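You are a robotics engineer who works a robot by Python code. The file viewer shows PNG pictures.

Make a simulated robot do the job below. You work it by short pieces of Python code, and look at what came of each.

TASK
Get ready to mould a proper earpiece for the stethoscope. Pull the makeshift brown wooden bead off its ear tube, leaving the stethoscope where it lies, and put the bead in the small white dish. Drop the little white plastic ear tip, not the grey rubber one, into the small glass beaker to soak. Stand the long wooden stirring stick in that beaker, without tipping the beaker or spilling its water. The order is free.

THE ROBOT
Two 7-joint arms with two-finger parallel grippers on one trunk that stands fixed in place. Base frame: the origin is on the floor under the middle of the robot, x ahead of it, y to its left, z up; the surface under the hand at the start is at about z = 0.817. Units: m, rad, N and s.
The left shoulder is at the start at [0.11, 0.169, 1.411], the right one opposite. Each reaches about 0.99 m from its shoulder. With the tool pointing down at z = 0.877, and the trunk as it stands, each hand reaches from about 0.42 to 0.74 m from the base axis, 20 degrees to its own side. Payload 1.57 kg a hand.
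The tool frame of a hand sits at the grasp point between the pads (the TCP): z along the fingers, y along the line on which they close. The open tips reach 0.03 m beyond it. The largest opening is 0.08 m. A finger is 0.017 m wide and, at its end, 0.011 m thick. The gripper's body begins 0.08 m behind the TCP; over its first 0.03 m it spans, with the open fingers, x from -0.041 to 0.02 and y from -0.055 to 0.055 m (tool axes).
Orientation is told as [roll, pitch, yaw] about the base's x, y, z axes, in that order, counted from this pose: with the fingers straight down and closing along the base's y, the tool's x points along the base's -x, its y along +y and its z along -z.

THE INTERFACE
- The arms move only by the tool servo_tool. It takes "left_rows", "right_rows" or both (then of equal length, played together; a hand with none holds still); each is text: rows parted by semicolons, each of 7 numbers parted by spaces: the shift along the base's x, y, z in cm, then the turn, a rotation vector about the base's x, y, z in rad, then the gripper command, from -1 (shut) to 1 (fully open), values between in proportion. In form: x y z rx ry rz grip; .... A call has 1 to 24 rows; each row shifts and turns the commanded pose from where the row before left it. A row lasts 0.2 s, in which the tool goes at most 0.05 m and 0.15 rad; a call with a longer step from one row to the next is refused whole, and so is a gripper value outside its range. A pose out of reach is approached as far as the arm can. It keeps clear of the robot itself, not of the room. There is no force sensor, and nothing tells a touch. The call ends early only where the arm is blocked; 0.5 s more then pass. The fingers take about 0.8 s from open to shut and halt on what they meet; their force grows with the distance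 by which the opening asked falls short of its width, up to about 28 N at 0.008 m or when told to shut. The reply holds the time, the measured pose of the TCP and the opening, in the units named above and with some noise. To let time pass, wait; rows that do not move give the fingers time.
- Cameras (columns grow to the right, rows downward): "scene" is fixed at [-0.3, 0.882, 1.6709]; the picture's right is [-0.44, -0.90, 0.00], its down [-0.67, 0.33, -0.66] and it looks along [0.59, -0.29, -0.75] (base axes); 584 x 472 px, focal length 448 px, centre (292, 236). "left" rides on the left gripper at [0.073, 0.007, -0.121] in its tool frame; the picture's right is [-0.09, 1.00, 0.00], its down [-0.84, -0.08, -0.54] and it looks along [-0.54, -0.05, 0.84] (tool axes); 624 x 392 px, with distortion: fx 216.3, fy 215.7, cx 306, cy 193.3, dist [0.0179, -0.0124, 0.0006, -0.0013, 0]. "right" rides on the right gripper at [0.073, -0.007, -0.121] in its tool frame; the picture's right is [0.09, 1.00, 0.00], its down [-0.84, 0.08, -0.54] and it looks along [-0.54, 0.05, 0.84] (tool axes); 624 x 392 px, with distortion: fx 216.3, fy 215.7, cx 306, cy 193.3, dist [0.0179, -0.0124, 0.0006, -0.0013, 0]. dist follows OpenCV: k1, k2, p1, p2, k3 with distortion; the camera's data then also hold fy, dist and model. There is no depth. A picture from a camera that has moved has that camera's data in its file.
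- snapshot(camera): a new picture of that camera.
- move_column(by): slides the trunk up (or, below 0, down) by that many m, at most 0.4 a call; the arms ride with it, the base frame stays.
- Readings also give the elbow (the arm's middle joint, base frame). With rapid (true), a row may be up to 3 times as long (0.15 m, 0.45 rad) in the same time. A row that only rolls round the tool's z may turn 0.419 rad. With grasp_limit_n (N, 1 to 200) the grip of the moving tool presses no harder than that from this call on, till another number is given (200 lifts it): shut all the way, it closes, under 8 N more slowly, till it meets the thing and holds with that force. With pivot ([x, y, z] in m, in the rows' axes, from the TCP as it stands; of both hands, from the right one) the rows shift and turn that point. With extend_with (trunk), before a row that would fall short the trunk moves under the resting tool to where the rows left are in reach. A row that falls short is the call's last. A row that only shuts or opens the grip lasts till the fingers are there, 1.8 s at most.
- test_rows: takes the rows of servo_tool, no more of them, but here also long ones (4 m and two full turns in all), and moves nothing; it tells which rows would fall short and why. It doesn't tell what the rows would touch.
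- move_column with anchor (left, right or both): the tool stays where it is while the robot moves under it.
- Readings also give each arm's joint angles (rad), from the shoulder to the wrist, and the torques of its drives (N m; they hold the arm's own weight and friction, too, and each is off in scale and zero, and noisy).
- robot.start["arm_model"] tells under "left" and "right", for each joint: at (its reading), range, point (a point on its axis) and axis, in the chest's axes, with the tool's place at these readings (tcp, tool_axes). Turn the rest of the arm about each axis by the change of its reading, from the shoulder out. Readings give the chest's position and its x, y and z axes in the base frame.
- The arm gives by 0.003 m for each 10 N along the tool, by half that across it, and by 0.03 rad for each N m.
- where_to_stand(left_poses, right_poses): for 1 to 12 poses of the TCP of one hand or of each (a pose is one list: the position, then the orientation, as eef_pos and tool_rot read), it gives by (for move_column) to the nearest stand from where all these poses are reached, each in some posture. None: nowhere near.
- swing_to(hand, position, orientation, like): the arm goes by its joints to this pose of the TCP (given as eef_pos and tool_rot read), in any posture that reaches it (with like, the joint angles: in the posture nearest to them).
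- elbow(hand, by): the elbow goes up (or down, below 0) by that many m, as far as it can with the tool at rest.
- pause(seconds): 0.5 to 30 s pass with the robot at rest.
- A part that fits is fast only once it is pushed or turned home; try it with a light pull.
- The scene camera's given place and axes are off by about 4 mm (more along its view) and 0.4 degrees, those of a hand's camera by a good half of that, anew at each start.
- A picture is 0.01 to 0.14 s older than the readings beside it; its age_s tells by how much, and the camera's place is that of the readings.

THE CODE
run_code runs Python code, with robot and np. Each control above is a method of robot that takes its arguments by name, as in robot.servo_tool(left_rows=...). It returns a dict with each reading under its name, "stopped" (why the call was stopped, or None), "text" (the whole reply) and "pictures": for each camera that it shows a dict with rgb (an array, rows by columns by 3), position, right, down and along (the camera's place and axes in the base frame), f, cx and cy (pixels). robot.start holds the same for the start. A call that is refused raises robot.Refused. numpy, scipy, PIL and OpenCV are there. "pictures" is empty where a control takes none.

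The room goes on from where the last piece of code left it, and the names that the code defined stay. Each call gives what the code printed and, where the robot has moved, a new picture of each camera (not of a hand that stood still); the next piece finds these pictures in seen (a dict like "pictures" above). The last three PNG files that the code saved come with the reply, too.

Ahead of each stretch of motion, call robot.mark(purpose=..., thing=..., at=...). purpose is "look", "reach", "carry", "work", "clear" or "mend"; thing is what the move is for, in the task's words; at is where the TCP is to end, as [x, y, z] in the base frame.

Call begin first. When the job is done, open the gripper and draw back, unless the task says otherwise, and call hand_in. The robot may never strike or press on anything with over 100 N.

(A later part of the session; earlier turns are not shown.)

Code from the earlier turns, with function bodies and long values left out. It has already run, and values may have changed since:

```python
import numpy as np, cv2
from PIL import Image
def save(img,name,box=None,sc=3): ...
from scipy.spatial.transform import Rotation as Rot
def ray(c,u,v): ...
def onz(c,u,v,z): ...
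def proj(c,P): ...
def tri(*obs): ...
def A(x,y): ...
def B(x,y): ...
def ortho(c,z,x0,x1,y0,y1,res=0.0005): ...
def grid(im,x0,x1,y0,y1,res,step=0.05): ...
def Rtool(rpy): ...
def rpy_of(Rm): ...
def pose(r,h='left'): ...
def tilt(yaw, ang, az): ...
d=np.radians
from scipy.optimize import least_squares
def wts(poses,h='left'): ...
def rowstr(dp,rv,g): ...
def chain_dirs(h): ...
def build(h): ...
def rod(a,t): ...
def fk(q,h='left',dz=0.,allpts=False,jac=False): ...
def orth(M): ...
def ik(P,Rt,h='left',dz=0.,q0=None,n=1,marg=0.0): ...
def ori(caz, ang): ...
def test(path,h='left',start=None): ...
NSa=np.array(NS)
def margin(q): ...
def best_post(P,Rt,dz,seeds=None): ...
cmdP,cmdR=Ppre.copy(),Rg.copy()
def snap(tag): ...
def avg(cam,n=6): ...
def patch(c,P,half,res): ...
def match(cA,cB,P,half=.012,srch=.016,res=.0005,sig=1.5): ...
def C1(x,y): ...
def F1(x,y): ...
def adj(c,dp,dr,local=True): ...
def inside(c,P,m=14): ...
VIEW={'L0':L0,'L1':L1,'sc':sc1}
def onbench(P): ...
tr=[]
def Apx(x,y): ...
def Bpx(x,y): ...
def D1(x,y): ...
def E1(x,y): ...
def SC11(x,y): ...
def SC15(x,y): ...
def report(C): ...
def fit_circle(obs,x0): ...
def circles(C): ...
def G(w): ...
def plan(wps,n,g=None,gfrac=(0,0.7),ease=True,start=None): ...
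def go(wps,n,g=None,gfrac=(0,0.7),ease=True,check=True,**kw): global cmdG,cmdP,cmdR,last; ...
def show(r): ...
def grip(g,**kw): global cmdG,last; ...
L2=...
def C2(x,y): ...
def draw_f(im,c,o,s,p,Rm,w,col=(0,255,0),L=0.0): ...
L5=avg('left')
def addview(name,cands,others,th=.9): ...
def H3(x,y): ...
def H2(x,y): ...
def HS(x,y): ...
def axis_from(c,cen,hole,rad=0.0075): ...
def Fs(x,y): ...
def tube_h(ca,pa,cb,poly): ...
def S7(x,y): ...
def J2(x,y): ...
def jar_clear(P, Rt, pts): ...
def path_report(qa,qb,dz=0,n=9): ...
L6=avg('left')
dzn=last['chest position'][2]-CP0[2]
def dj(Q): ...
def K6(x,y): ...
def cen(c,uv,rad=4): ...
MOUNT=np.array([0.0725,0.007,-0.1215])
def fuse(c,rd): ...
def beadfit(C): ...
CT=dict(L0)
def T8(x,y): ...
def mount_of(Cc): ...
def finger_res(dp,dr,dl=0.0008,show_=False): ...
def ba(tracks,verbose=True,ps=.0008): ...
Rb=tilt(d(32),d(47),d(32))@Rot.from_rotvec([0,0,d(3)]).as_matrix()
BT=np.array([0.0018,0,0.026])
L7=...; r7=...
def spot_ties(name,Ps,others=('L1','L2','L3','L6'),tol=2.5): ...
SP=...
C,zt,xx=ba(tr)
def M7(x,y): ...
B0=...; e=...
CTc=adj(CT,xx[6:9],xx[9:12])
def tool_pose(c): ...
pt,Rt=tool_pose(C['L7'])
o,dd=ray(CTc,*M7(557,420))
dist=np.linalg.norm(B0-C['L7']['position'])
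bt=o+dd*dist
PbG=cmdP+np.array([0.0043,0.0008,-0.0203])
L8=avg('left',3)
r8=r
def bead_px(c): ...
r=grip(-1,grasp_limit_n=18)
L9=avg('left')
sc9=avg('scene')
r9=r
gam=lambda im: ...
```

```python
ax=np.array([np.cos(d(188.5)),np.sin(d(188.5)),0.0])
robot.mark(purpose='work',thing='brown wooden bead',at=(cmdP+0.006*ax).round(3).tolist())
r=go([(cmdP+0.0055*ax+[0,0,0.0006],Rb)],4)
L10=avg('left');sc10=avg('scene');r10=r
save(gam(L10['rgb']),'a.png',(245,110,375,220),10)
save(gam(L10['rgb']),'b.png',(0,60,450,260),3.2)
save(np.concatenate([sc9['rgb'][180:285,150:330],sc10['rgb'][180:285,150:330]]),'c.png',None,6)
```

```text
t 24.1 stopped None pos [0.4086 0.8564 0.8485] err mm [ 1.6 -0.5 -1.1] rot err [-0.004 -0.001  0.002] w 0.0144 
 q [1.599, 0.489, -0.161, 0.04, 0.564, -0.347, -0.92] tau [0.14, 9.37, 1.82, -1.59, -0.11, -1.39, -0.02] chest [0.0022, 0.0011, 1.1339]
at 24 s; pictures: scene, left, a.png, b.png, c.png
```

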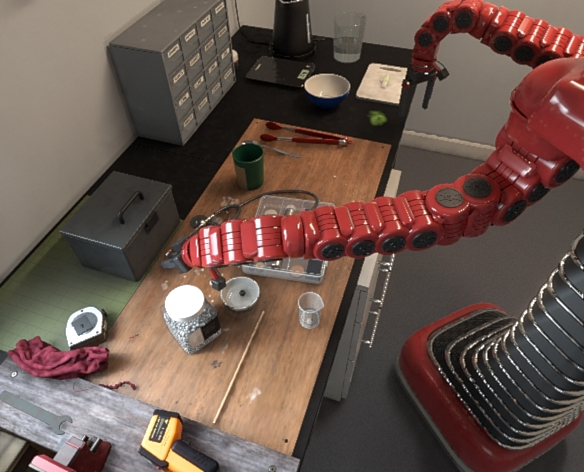

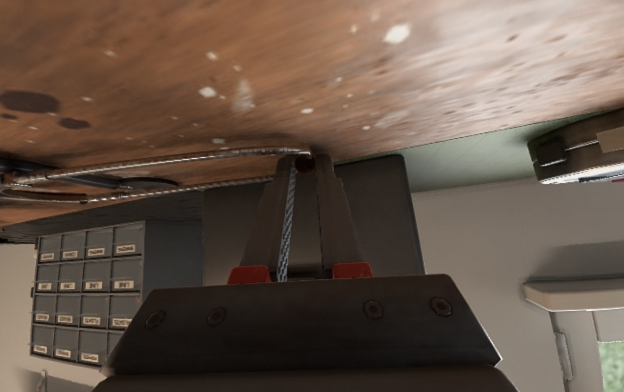

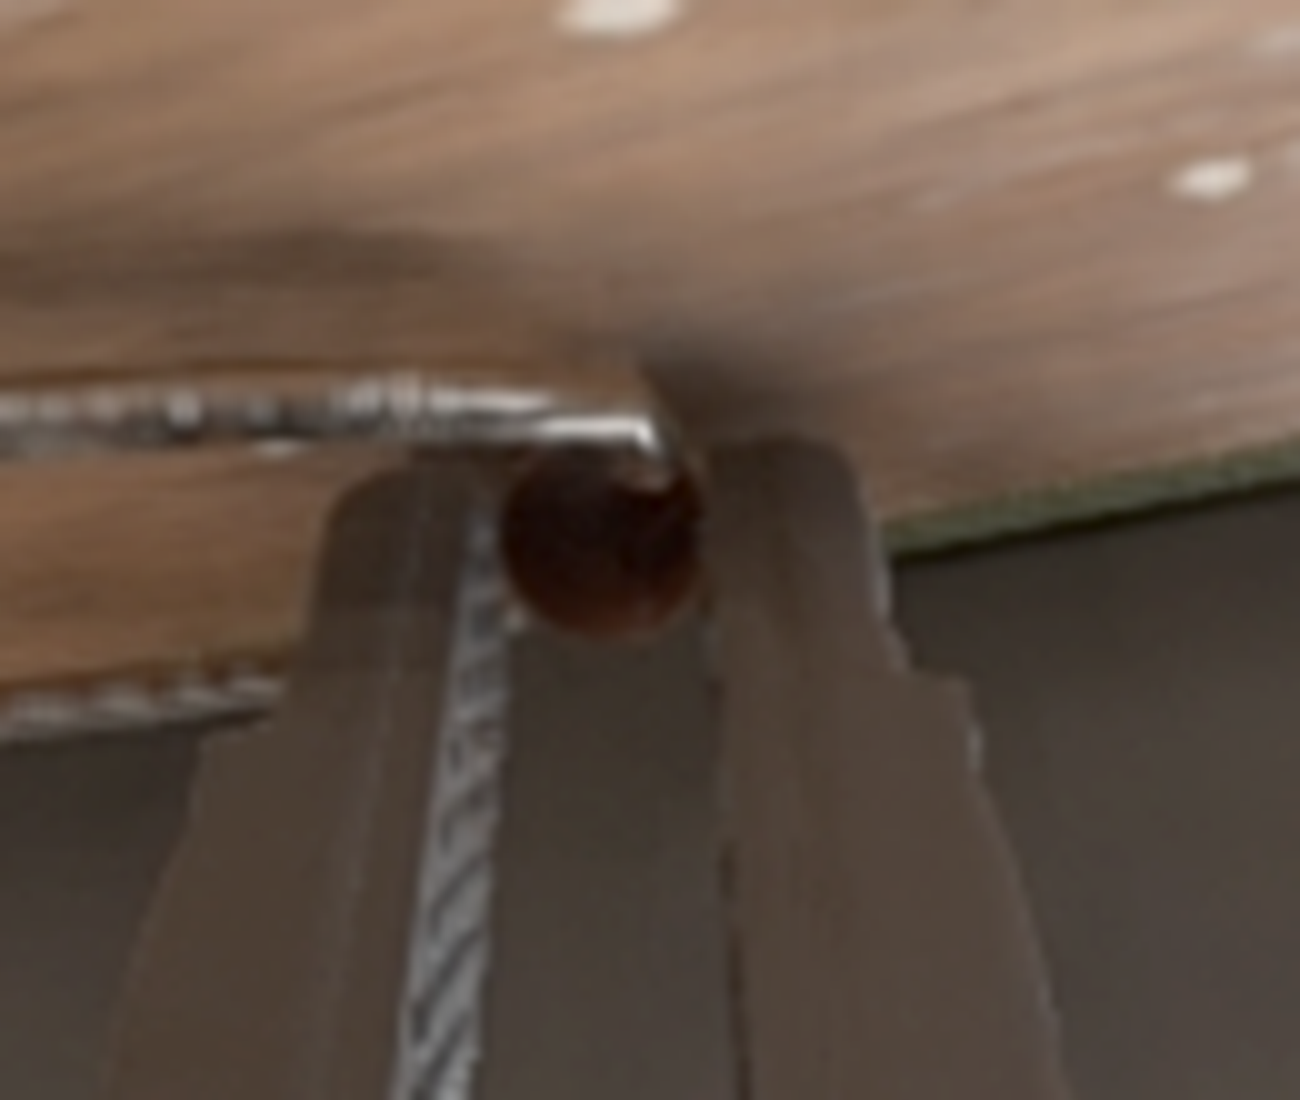

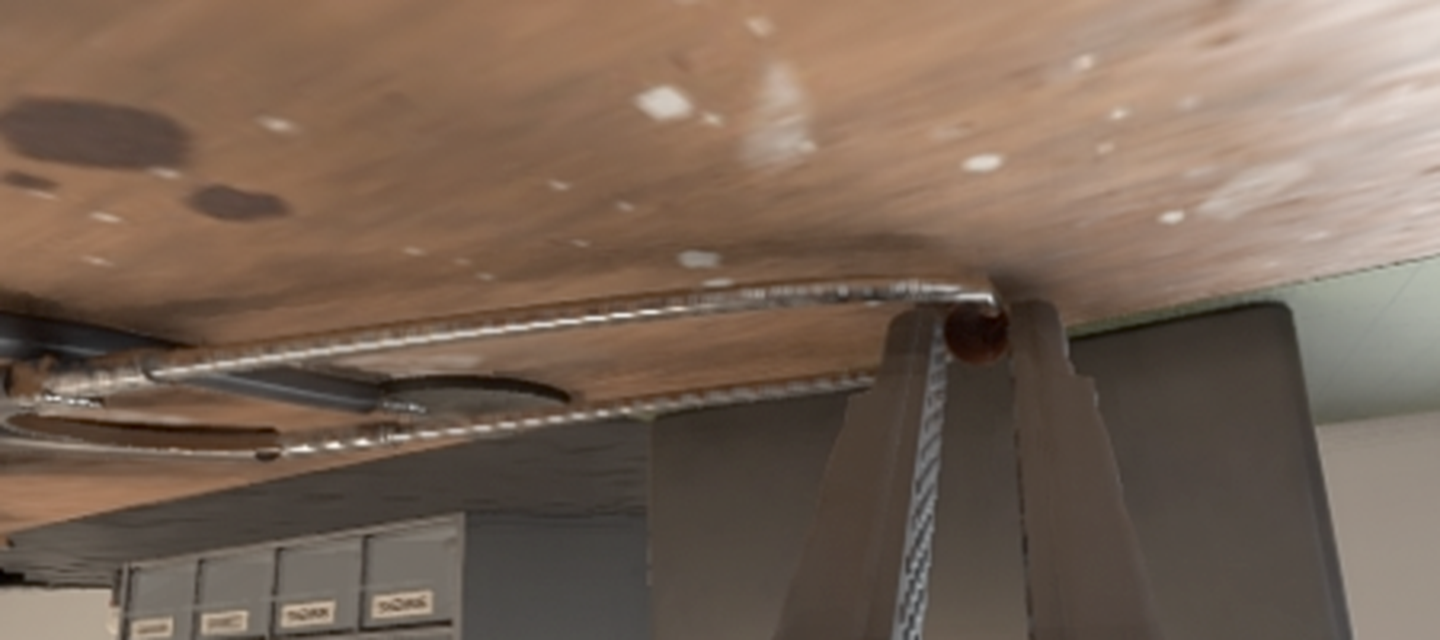

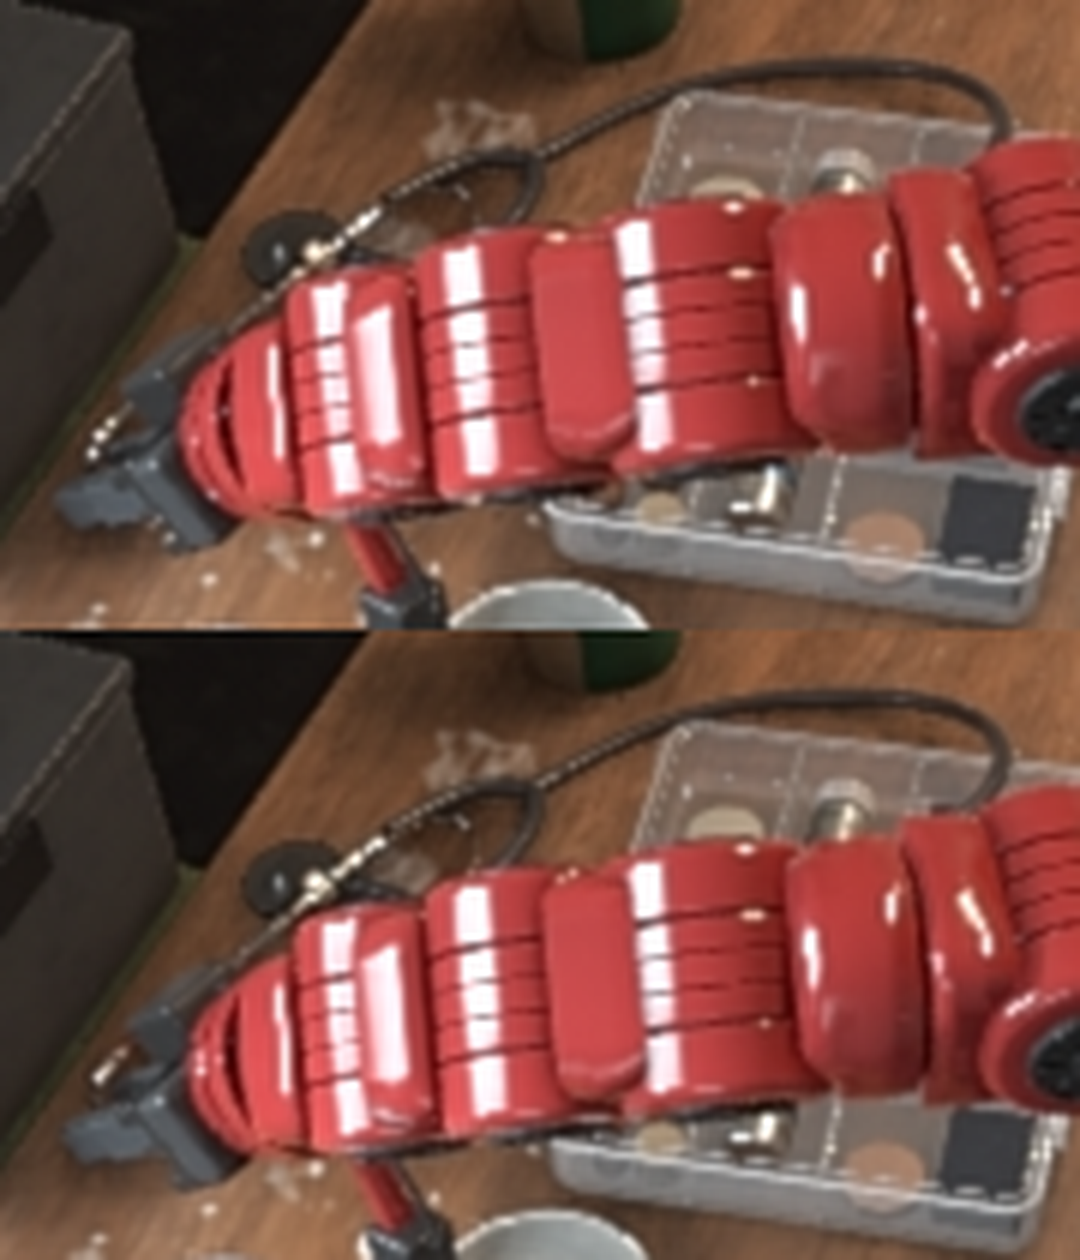

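```python
def force(rd,ref):
    q=np.array(rd['left_joint angles']);P,Rt,J=fk(q,dz=dzn,jac=True)
    Jt=J[:3]+np.cross(J[3:].T,0.026*Rt[:,2]).T
    Jm=(Jt/NSa).T
    dt=np.array(rd['left_joint torques'])-ref
    F=np.linalg.lstsq(Jm,-dt,rcond=None)[0];return F.round(1),(Jm@F+dt).round(1)
ref=(np.array(r7['left_joint torques'])+np.array(r8['left_joint torques']))/2
print('force on hand',force(r9,ref),force(r10,ref))
for rd in(r7,r8,r9,r10):print(fk(rd['left_joint angles'],dz=dzn)[0].round(4),rd['left_eef_pos'])
# camera motion from the bench and the fixed background
def rel_motion(ca,cb):
    ga=cv2.cvtColor(ca['rgb'],cv2.COLOR_RGB2GRAY);gb=cv2.cvtColor(cb['rgb'],cv2.COLOR_RGB2GRAY)
    m=np.zeros_like(ga);m[8:135,40:480]=255
    p0=cv2.goodFeaturesToTrack(ga,120,.01,8,mask=m);p1,st,er=cv2.calcOpticalFlowPyrLK(ga,gb,p0,None,winSize=(15,15),maxLevel=3)
    k=st.ravel()==1;p0,p1=p0[k,0],p1[k,0]
    m=np.zeros_like(ga);m[230:350,40:120]=255
    f0=cv2.goodFeaturesToTrack(ga,30,.02,8,mask=m);f1,st,er=cv2.calcOpticalFlowPyrLK(ga,gb,f0,None,winSize=(15,15),maxLevel=3);f0,f1=f0[:,0],f1[:,0]
    A_=adj(ca,xx[6:9],xx[9:12]);P=np.array([onz(A_,*u,zt) for u in p0]+[A_['position']+ray(A_,*u)[1]*0.75 for u in f0]);U=np.r_[p1,f1]
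    def cam(x):
        o=dict(A_);o['position']=A_['position']+x[:3];Rr=Rot.from_rotvec(x[3:])
        for k in('right','down','along'):o[k]=Rr.apply(A_[k])
        return o
    s=least_squares(lambda x:(proj(cam(x),P)-U).ravel(),np.zeros(6),loss='cauchy',f_scale=.3,x_scale=.001)
    Bc=cam(s.x);ta=tool_pose(A_);tb=tool_pose(Bc)
    print('tip moved mm',((tb[0]+tb[1]@BT-ta[0]-ta[1]@BT)*1000).round(2),'turn',s.x[3:].round(4),'res',np.median(abs(s.fun)).round(2));return A_,Bc
A_,Bc=rel_motion(L8,L9);A_,Bc=rel_motion(L9,L10)
for nm,P in[('near bend',[0.4068,0.8605,0.8285]),('near mid',[.425,.79,.831]),('chest',[.52,.765,.83])]:
    print(nm,'would move px if fixed',(proj(Bc,P)-proj(A_,P)).round(1),'at',proj(A_,P).round(0))
ga=cv2.cvtColor(sc9['rgb'],cv2.COLOR_RGB2GRAY).astype(float);gb=cv2.cvtColor(sc10['rgb'],cv2.COLOR_RGB2GRAY).astype(float)
im=np.stack([ga,gb,gb],2).clip(0,255).astype(np.uint8);save(gam(im),'a.png',(150,180,330,285),7)
ga=cv2.cvtColor(L9['rgb'],cv2.COLOR_RGB2GRAY);gb=cv2.cvtColor(L10['rgb'],cv2.COLOR_RGB2GRAY)
save(gam(np.stack([ga,gb,gb],2)),'b.png',(0,120,360,220),4.2)
```

```text
force on hand (array([1.1, 2.2, 4.9]), array([ 0. ,  0.5,  0.1, -1.1,  0.7,  0.4,  0.1])) (array([ 2.3,  1. , 11.6]), array([-0.5,  0.6,  1. , -1.3,  1.4,  0.2, -0. ]))
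[0.4062 0.8569 0.8717] [0.4076, 0.8581, 0.8691]
[0.408  0.8577 0.8494] [0.4114, 0.859, 0.8486]
[0.41   0.8588 0.8517] [0.4119, 0.8595, 0.8491]
[0.405  0.8569 0.8507] [0.4086, 0.8564, 0.8485]
tip moved mm [0.78 0.47 0.52] turn [ 0.0016 -0.0014  0.0005] res 0.26
tip moved mm [-3.56 -1.73 -0.14] turn [-0.0017 -0.0022 -0.0022] res 0.16
near bend would move px if fixed [-0.2  2.5] at [308. 151.]
near mid would move px if fixed [3.8 2.5] at [182. 157.]
chest would move px if fixed [3.3 0.6] at [155. 191.]
at 24 s; pictures: a.png, b.png
```

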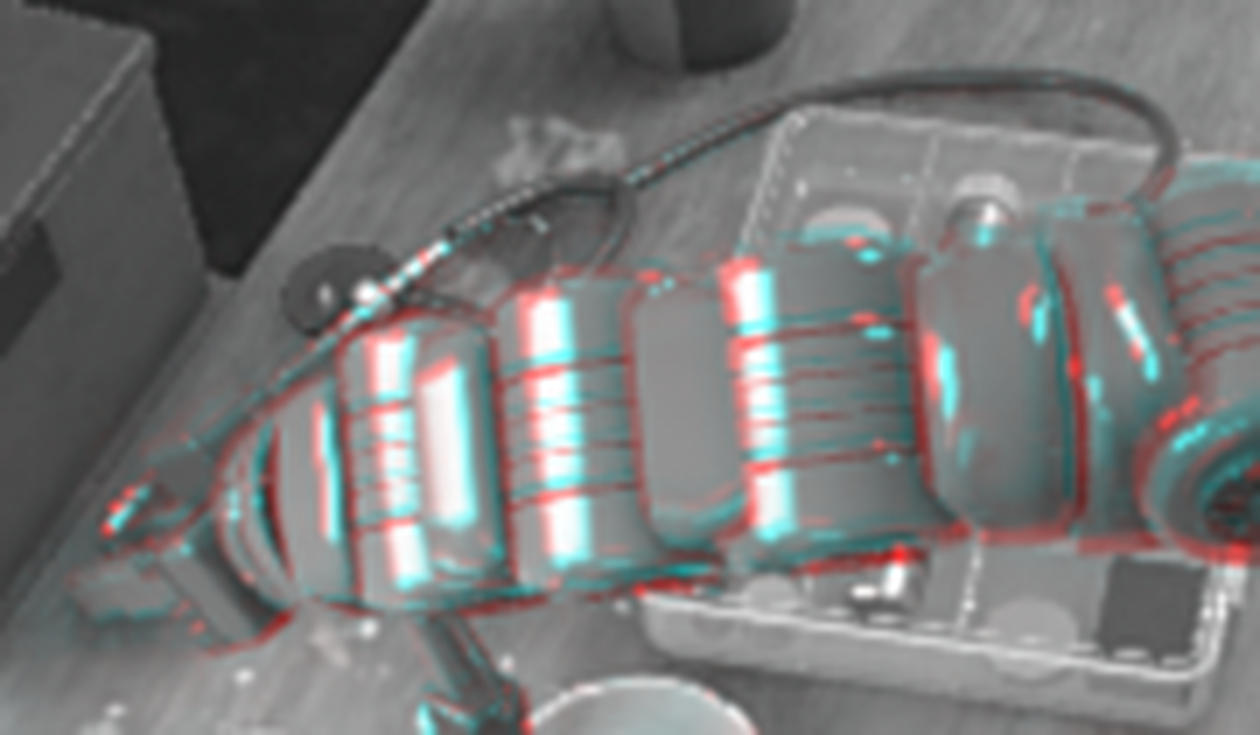

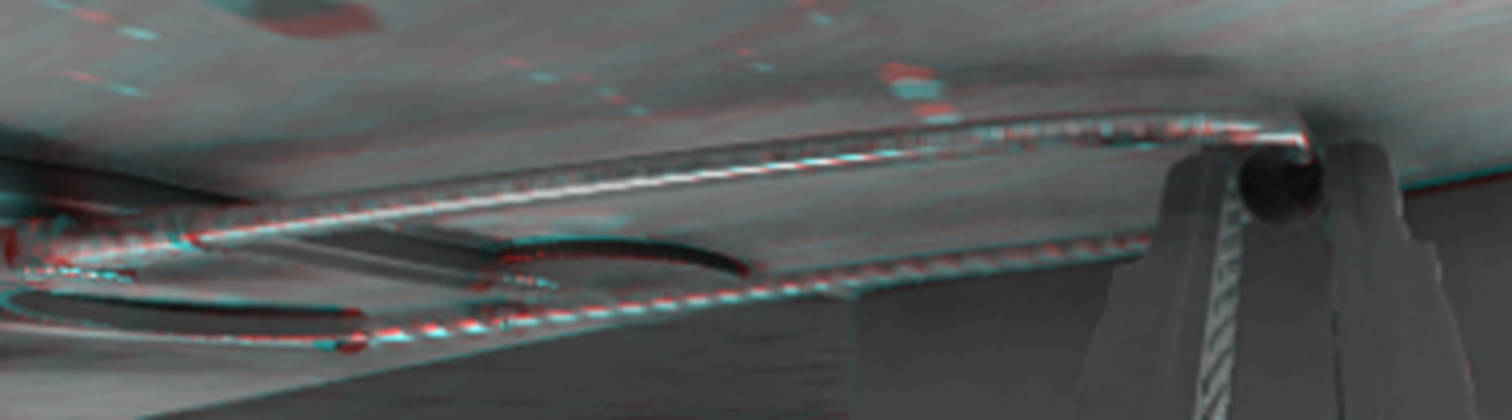

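```python
def fit_curve(base,others,zr=(.82,.85)):
    ca,pa=base;out=[]
    for uv in pa:
        best=None
        for z in np.arange(*zr,.0002):
            P=onz(ca,*uv,z);tot=0
            for cb,poly in others:
                q=proj(cb,P);dd=1e9
                for a,b in zip(poly[:-1],poly[1:]):
                    a,b=np.array(a),np.array(b);t=np.clip((q-a)@(b-a)/((b-a)@(b-a)),0,1);dd=min(dd,np.linalg.norm(a+t*(b-a)-q))
                tot+=dd*dd
            if best is None or tot<best[0]:best=(tot,P)
        out.append(best[1]);print('   ',((best[1]-B0)*1000).round(1),round(best[0]**.5,2))
    return np.array(out)-B0
print('near')
NT=fit_curve((C['L1'],[D1(*p) for p in[(557,212),(462,212),(400,258),(335,318),(260,415),(205,520),(150,645)]]),
 [(C['L7'],[M7(*p) for p in[(-300,270),(0,243),(150,235),(300,233),(430,245),(520,258),(585,268),(603,325)]]),(C['L6'],[K6(*p) for p in[(-300,205),(0,222),(150,228),(300,250),(430,278),(550,325),(678,390),(680,495)]])])
print('far')
FT=fit_curve((C['L1'],[D1(*p) for p in[(768,340),(778,400),(778,465),(740,560),(685,675),(600,820)]]),
 [(C['L7'],[M7(*p) for p in[(-300,630),(0,605),(150,590),(320,560),(400,540),(480,508),(510,480)]]),(C['L6'],[K6(*p) for p in[(-300,845),(0,845),(200,845),(350,835),(440,805),(495,785),(530,745)]])])
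print('tube dia',7.0*np.linalg.norm(C['L7']['position']-B0-NT[3])/216)
bx=(0.385,0.485,0.80,0.90)
Image.fromarray(grid(ortho(C['L6'],0.830,*bx,0.0001),*bx,0.0001,0.01)).save('a.png')
Image.fromarray(grid(ortho(C['L1'],0.830,*bx,0.0001),*bx,0.0001,0.01)).save('b.png')
```

```text
near
    [-14.2  -2.5  -2.1] 0.42
    [-24.5 -10.    1.1] 0.83
    [-26.1 -17.7   2.1] 1.21
    [-26.5 -26.5   2.7] 1.26
    [-24.4 -38.9   3.5] 1.39
    [-19.1 -50.7   3.5] 1.36
    [-10.7 -64.5   2.3] 6.07
far
    [15.2  2.9 -1.5] 0.24
    [19.9 -1.3  0.7] 0.24
    [26.2 -6.   0.9] 0.11
    [ 31.7 -15.8   1.9] 0.17
    [ 38.6 -28.4   2.3] 0.48
    [ 46.4 -46.    2.7] 0.16
tube dia 0.004497638143066457
at 24 s; pictures: a.png, b.png
```

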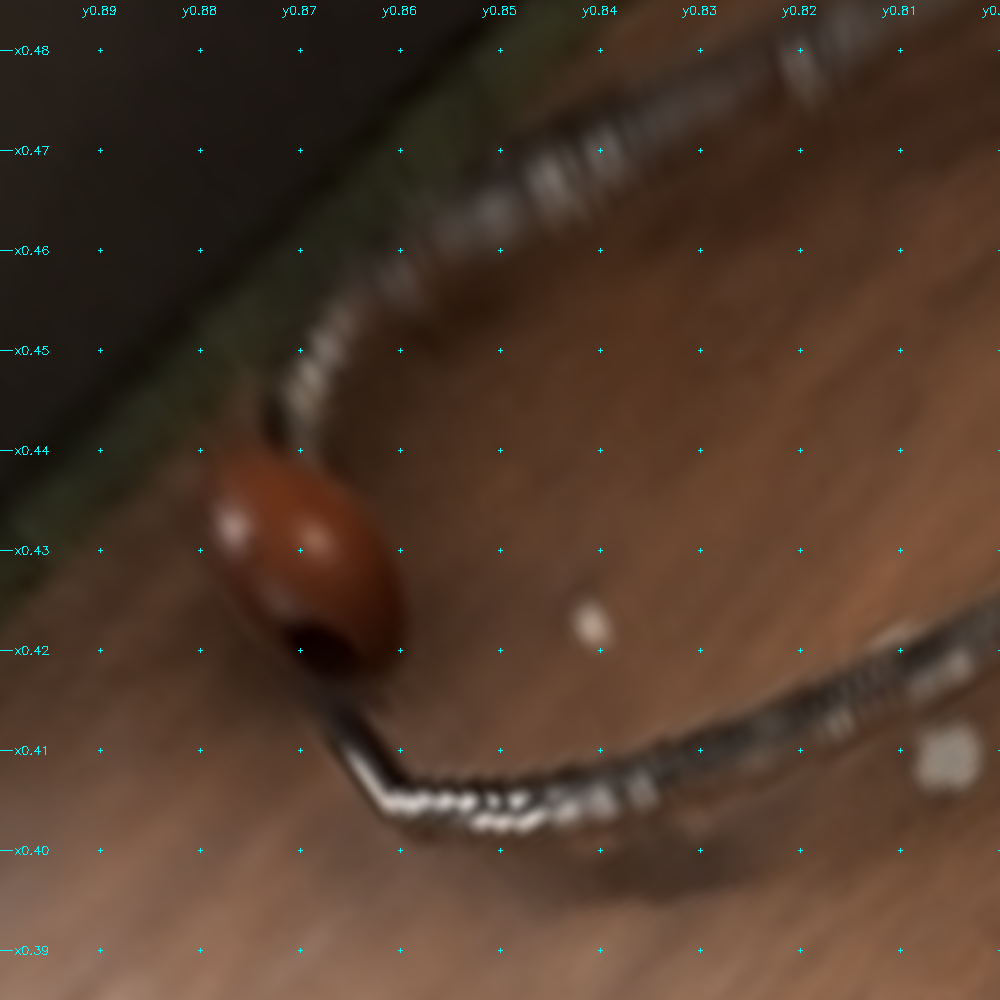

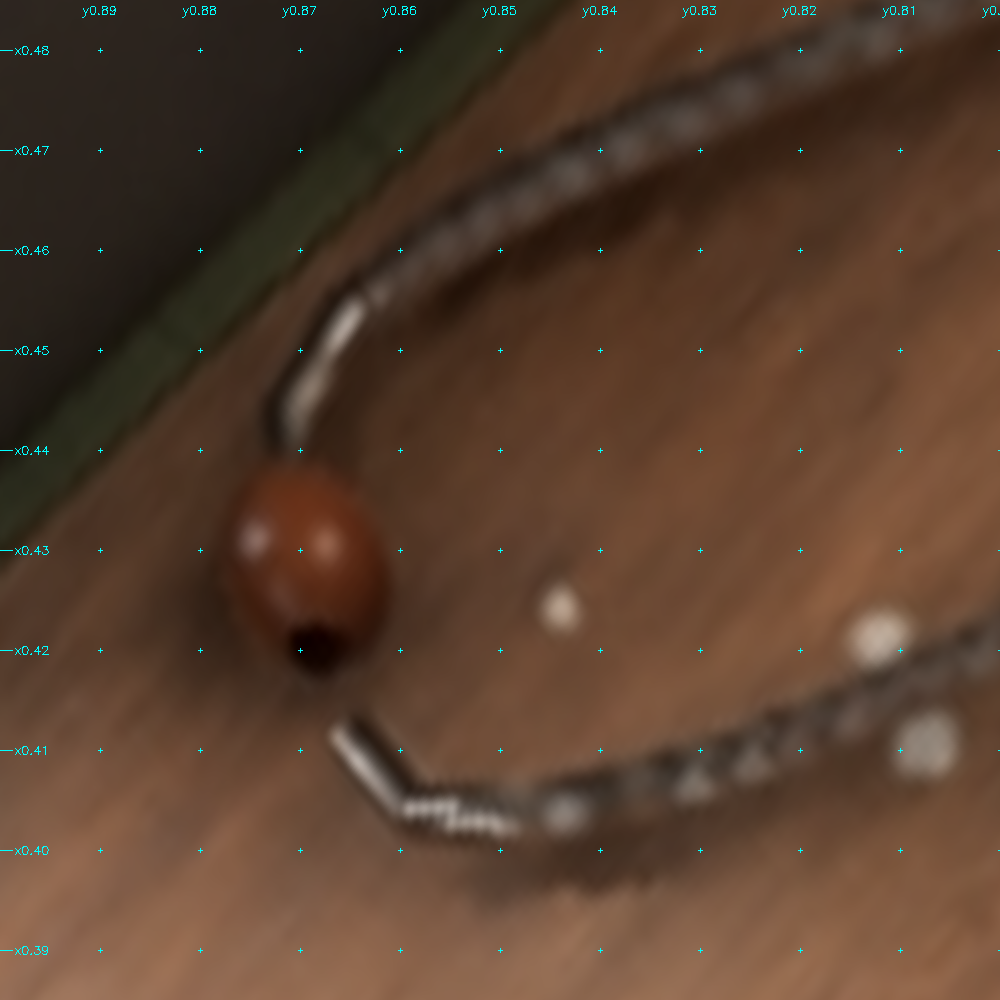

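```python
scA=avg('scene',12)
def shift(a,b,x,y,h=5):
    ga=cv2.GaussianBlur(cv2.cvtColor(a['rgb'],cv2.COLOR_RGB2GRAY).astype(np.float32),(0,0),.8);gb=cv2.GaussianBlur(cv2.cvtColor(b['rgb'],cv2.COLOR_RGB2GRAY).astype(np.float32),(0,0),.8)
    pa=cv2.getRectSubPix(ga,(2*h+1,2*h+1),(float(x),float(y)))
    def f(s):
        pb=cv2.getRectSubPix(gb,(2*h+1,2*h+1),(float(x+s[0]),float(y+s[1])));return np.r_[((pb-pb.mean())/pb.std()-(pa-pa.mean())/pa.std()).ravel(),s*.5]
    s=least_squares(f,[0.05,0.05],diff_step=None,x_scale=1,jac=lambda s:np.stack([(f(s+e)-f(s-e))/.2 for e in(np.array([.1,0]),np.array([0,.1]))],1))
    P0=onz(C['sc'],x,y,.84);P1=onz(C['sc'],x+s.x[0],y+s.x[1],.84)
    return s.x.round(2),((P1-P0)[:2]*1000).round(1),P0[:2].round(3)
for nm,x,y in[('chest left',193,221),('Y',236,208),('junction',241,206),('hose1',255,199),('hose2',285,191),('loop',314,197),('far tube',218,213),('box corner',262,198),('mug',245,188)]:
    print(nm,shift(sc9,scA,x,y,4))
for nm,x,y in[('chest',155,184),('Y far sleeve',80,199),('near clamp',15,182)]:
    a=shift(L9,L10,x,y,7)[0];print(nm,a)
for nm,P in[('chest',[.52,.765,.83]),('sleeve',onz(A_,80,199,.843)),('clamp',onz(A_,15,182,.84))]:print(nm,np.round(P,3),(proj(Bc,P)-proj(A_,P)).round(2))
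save(gam(L6['rgb']),'a.png',(0,20,210,140),7)
save(gam(L5['rgb']),'b.png',(490,240,624,392),7)
```

```text
chest left (array([0.08, 0.03]), array([-0.2, -0.1]), array([0.516, 0.774]))
Y (array([0.01, 0.02]), array([-0.1, -0. ]), array([0.51 , 0.659]))
junction (array([ 0.16, -0.05]), array([-0. , -0.4]), array([0.511, 0.644]))
hose1 (array([ 0.2 , -0.42]), array([ 1.2, -1.1]), array([0.518, 0.601]))
hose2 (array([0.08, 0.21]), array([-0.9,  0.2]), array([0.51 , 0.516]))
loop (array([0.02, 0.07]), array([-0.3,  0.1]), array([0.455, 0.457]))
far tube (array([0.67, 0.14]), array([-1.3, -1.4]), array([0.514, 0.707]))
box corner (array([-0.03, -0.04]), array([0.2, 0. ]), array([0.513, 0.583]))
mug (array([0.  , 0.02]), array([-0.1,  0. ]), array([0.57 , 0.608]))
chest [0.44 0.8 ]
Y far sleeve [4.6  0.56]
near clamp [5.32 0.4 ]
chest [0.52  0.765 0.83 ] [3.27 0.61]
sleeve [0.484 0.729 0.843] [6.27 0.64]
clamp [0.451 0.715 0.84 ] [9.7  1.53]
at 24 s; pictures: a.png, b.png
```

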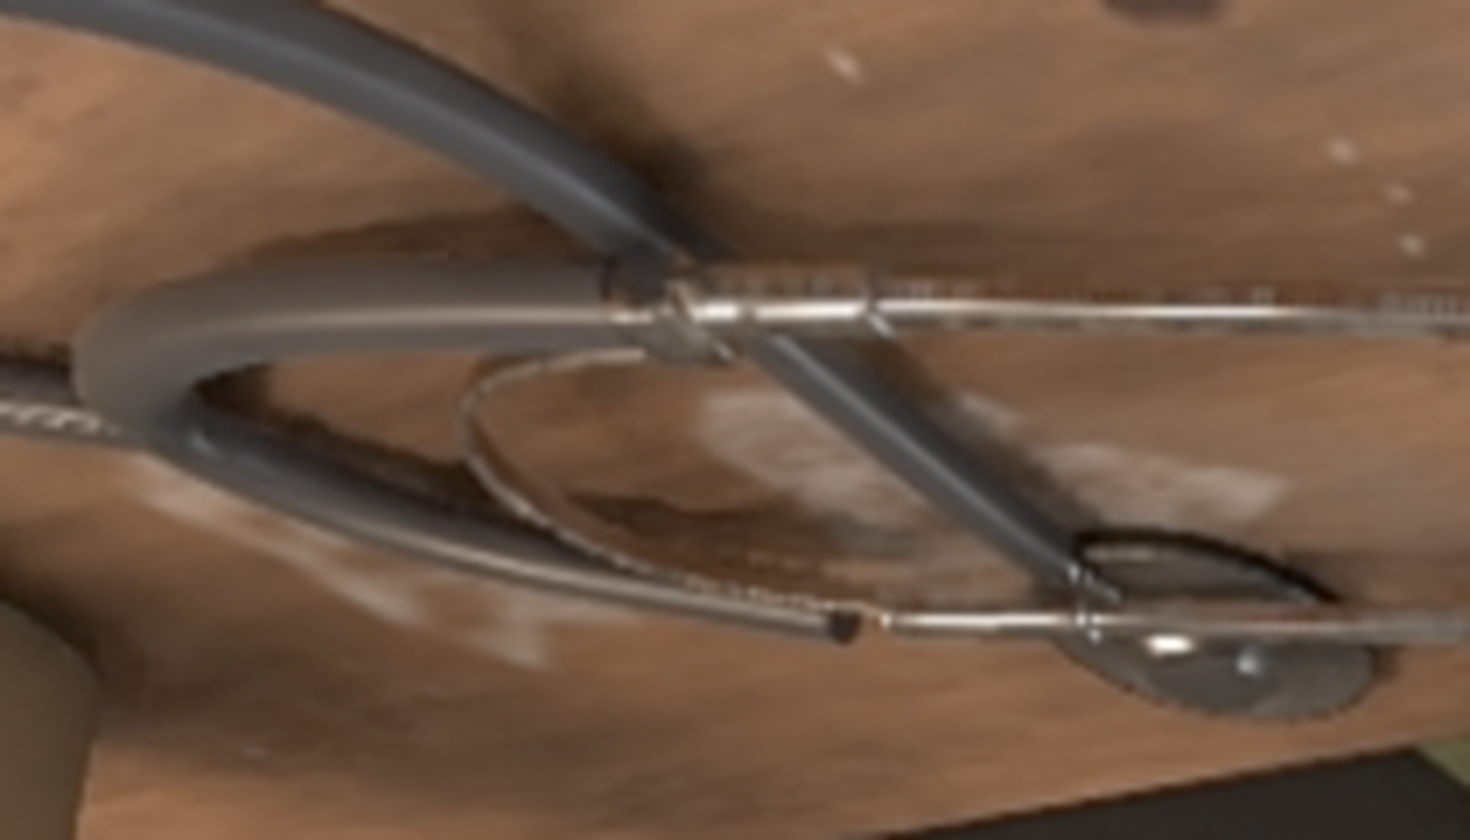

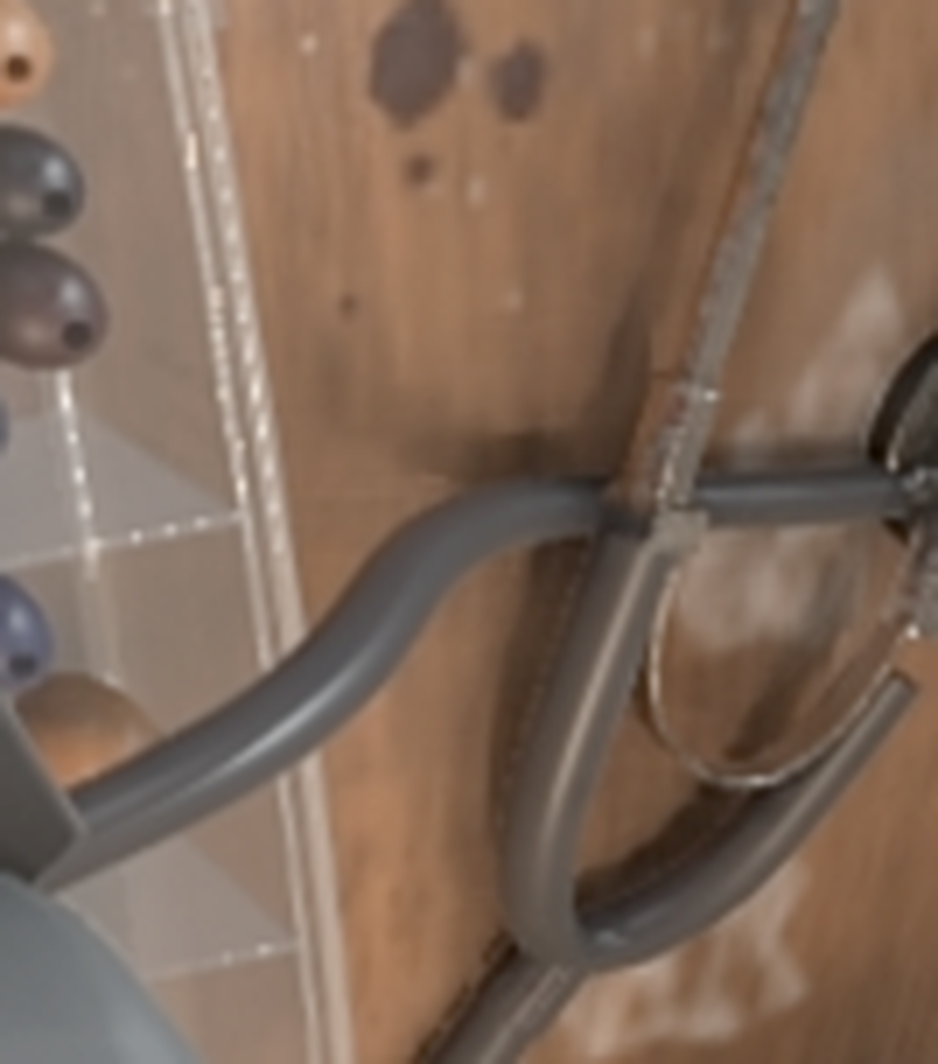

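```python
BT2=np.array([0.0033,0,0.027])
def about_bead(dp,rv,P=None,Rm=None):
    P=cmdP if P is None else P;Rm=cmdR if Rm is None else Rm
    Rn=Rot.from_rotvec(rv).as_matrix()@Rm;b=P+Rm@BT2+np.array(dp);return b-Rn@BT2,Rn
w1=about_bead([0,0,.0028],-ax*d(2)+np.array([0,0,d(-1)]))
w2=about_bead(ax*.0055+[0,0,.003],-ax*d(4)+np.array([0,0,d(-3)]))
print('jar: body',min(dj(w2[0]+w2[1]@[x,y,z]) for x in(-.041,.02) for y in(-.058,.058) for z in(-.08,-.13)),'cam',w2[0]+w2[1]@MOUNT)
robot.mark(purpose='work',thing='brown wooden bead',at=w2[0].round(3).tolist())
r=go([w1,w2],5,grasp_limit_n=28)
if r:
    L11=avg('left');sc11=avg('scene',10);r11=r
    print(force(r11,ref));A_,Bc=rel_motion(L10,L11)
    for nm,x,y in[('chest left',193,221),('Y',236,208),('junction',241,206),('hose1',255,199),('hose2',285,191)]:print(nm,shift(sc9,sc11,x,y,4))
    save(gam(L11['rgb']),'a.png',(245,110,375,220),10)
    save(gam(L11['rgb']),'b.png',(0,60,450,260),3.2)
    ga=cv2.cvtColor(sc9['rgb'],cv2.COLOR_RGB2GRAY);gb=cv2.cvtColor(sc11['rgb'],cv2.COLOR_RGB2GRAY)
    save(gam(np.stack([ga,gb,gb],2)),'c.png',(150,180,330,285),7)
```

```text
jar: body 0.01764346952803579 cam [0.27555328 0.79597595 0.87928243]
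t 25.6 stopped None pos [0.4002 0.8562 0.8514] err mm [-1.   0.8 -0.7] rot err [-0.    -0.002 -0.004] w 0.0144 
 q [1.634, 0.452, -0.175, 0.093, 0.527, -0.372, -0.972] tau [-0.28, 17.16, -1.2, 4.91, 0.79, 0.69, 0.06] chest [0.0021, 0.0015, 1.1338]
(array([ 0.1,  0.5, -0.8]), array([ 0.4,  0.1, -0.5, -0.4,  0. ,  0.3,  0.1]))
tip moved mm [-7.1  -0.75  2.67] turn [ 0.0771  0.0099 -0.0552] res 0.87
chest left (array([0.03, 0.08]), array([-0.3,  0. ]), array([0.516, 0.774]))
Y (array([-0.63,  0.77]), array([-1.9,  2.5]), array([0.51 , 0.659]))
junction (array([-0.32,  0.21]), array([-0.3,  1.1]), array([0.511, 0.644]))
hose1 (array([ 0.11, -0.39]), array([ 1.2, -0.9]), array([0.518, 0.601]))
hose2 (array([-0.02, -0.08]), array([ 0.3, -0.1]), array([0.51 , 0.516]))
at 26 s; pictures: scene, left, a.png, b.png, c.png
```

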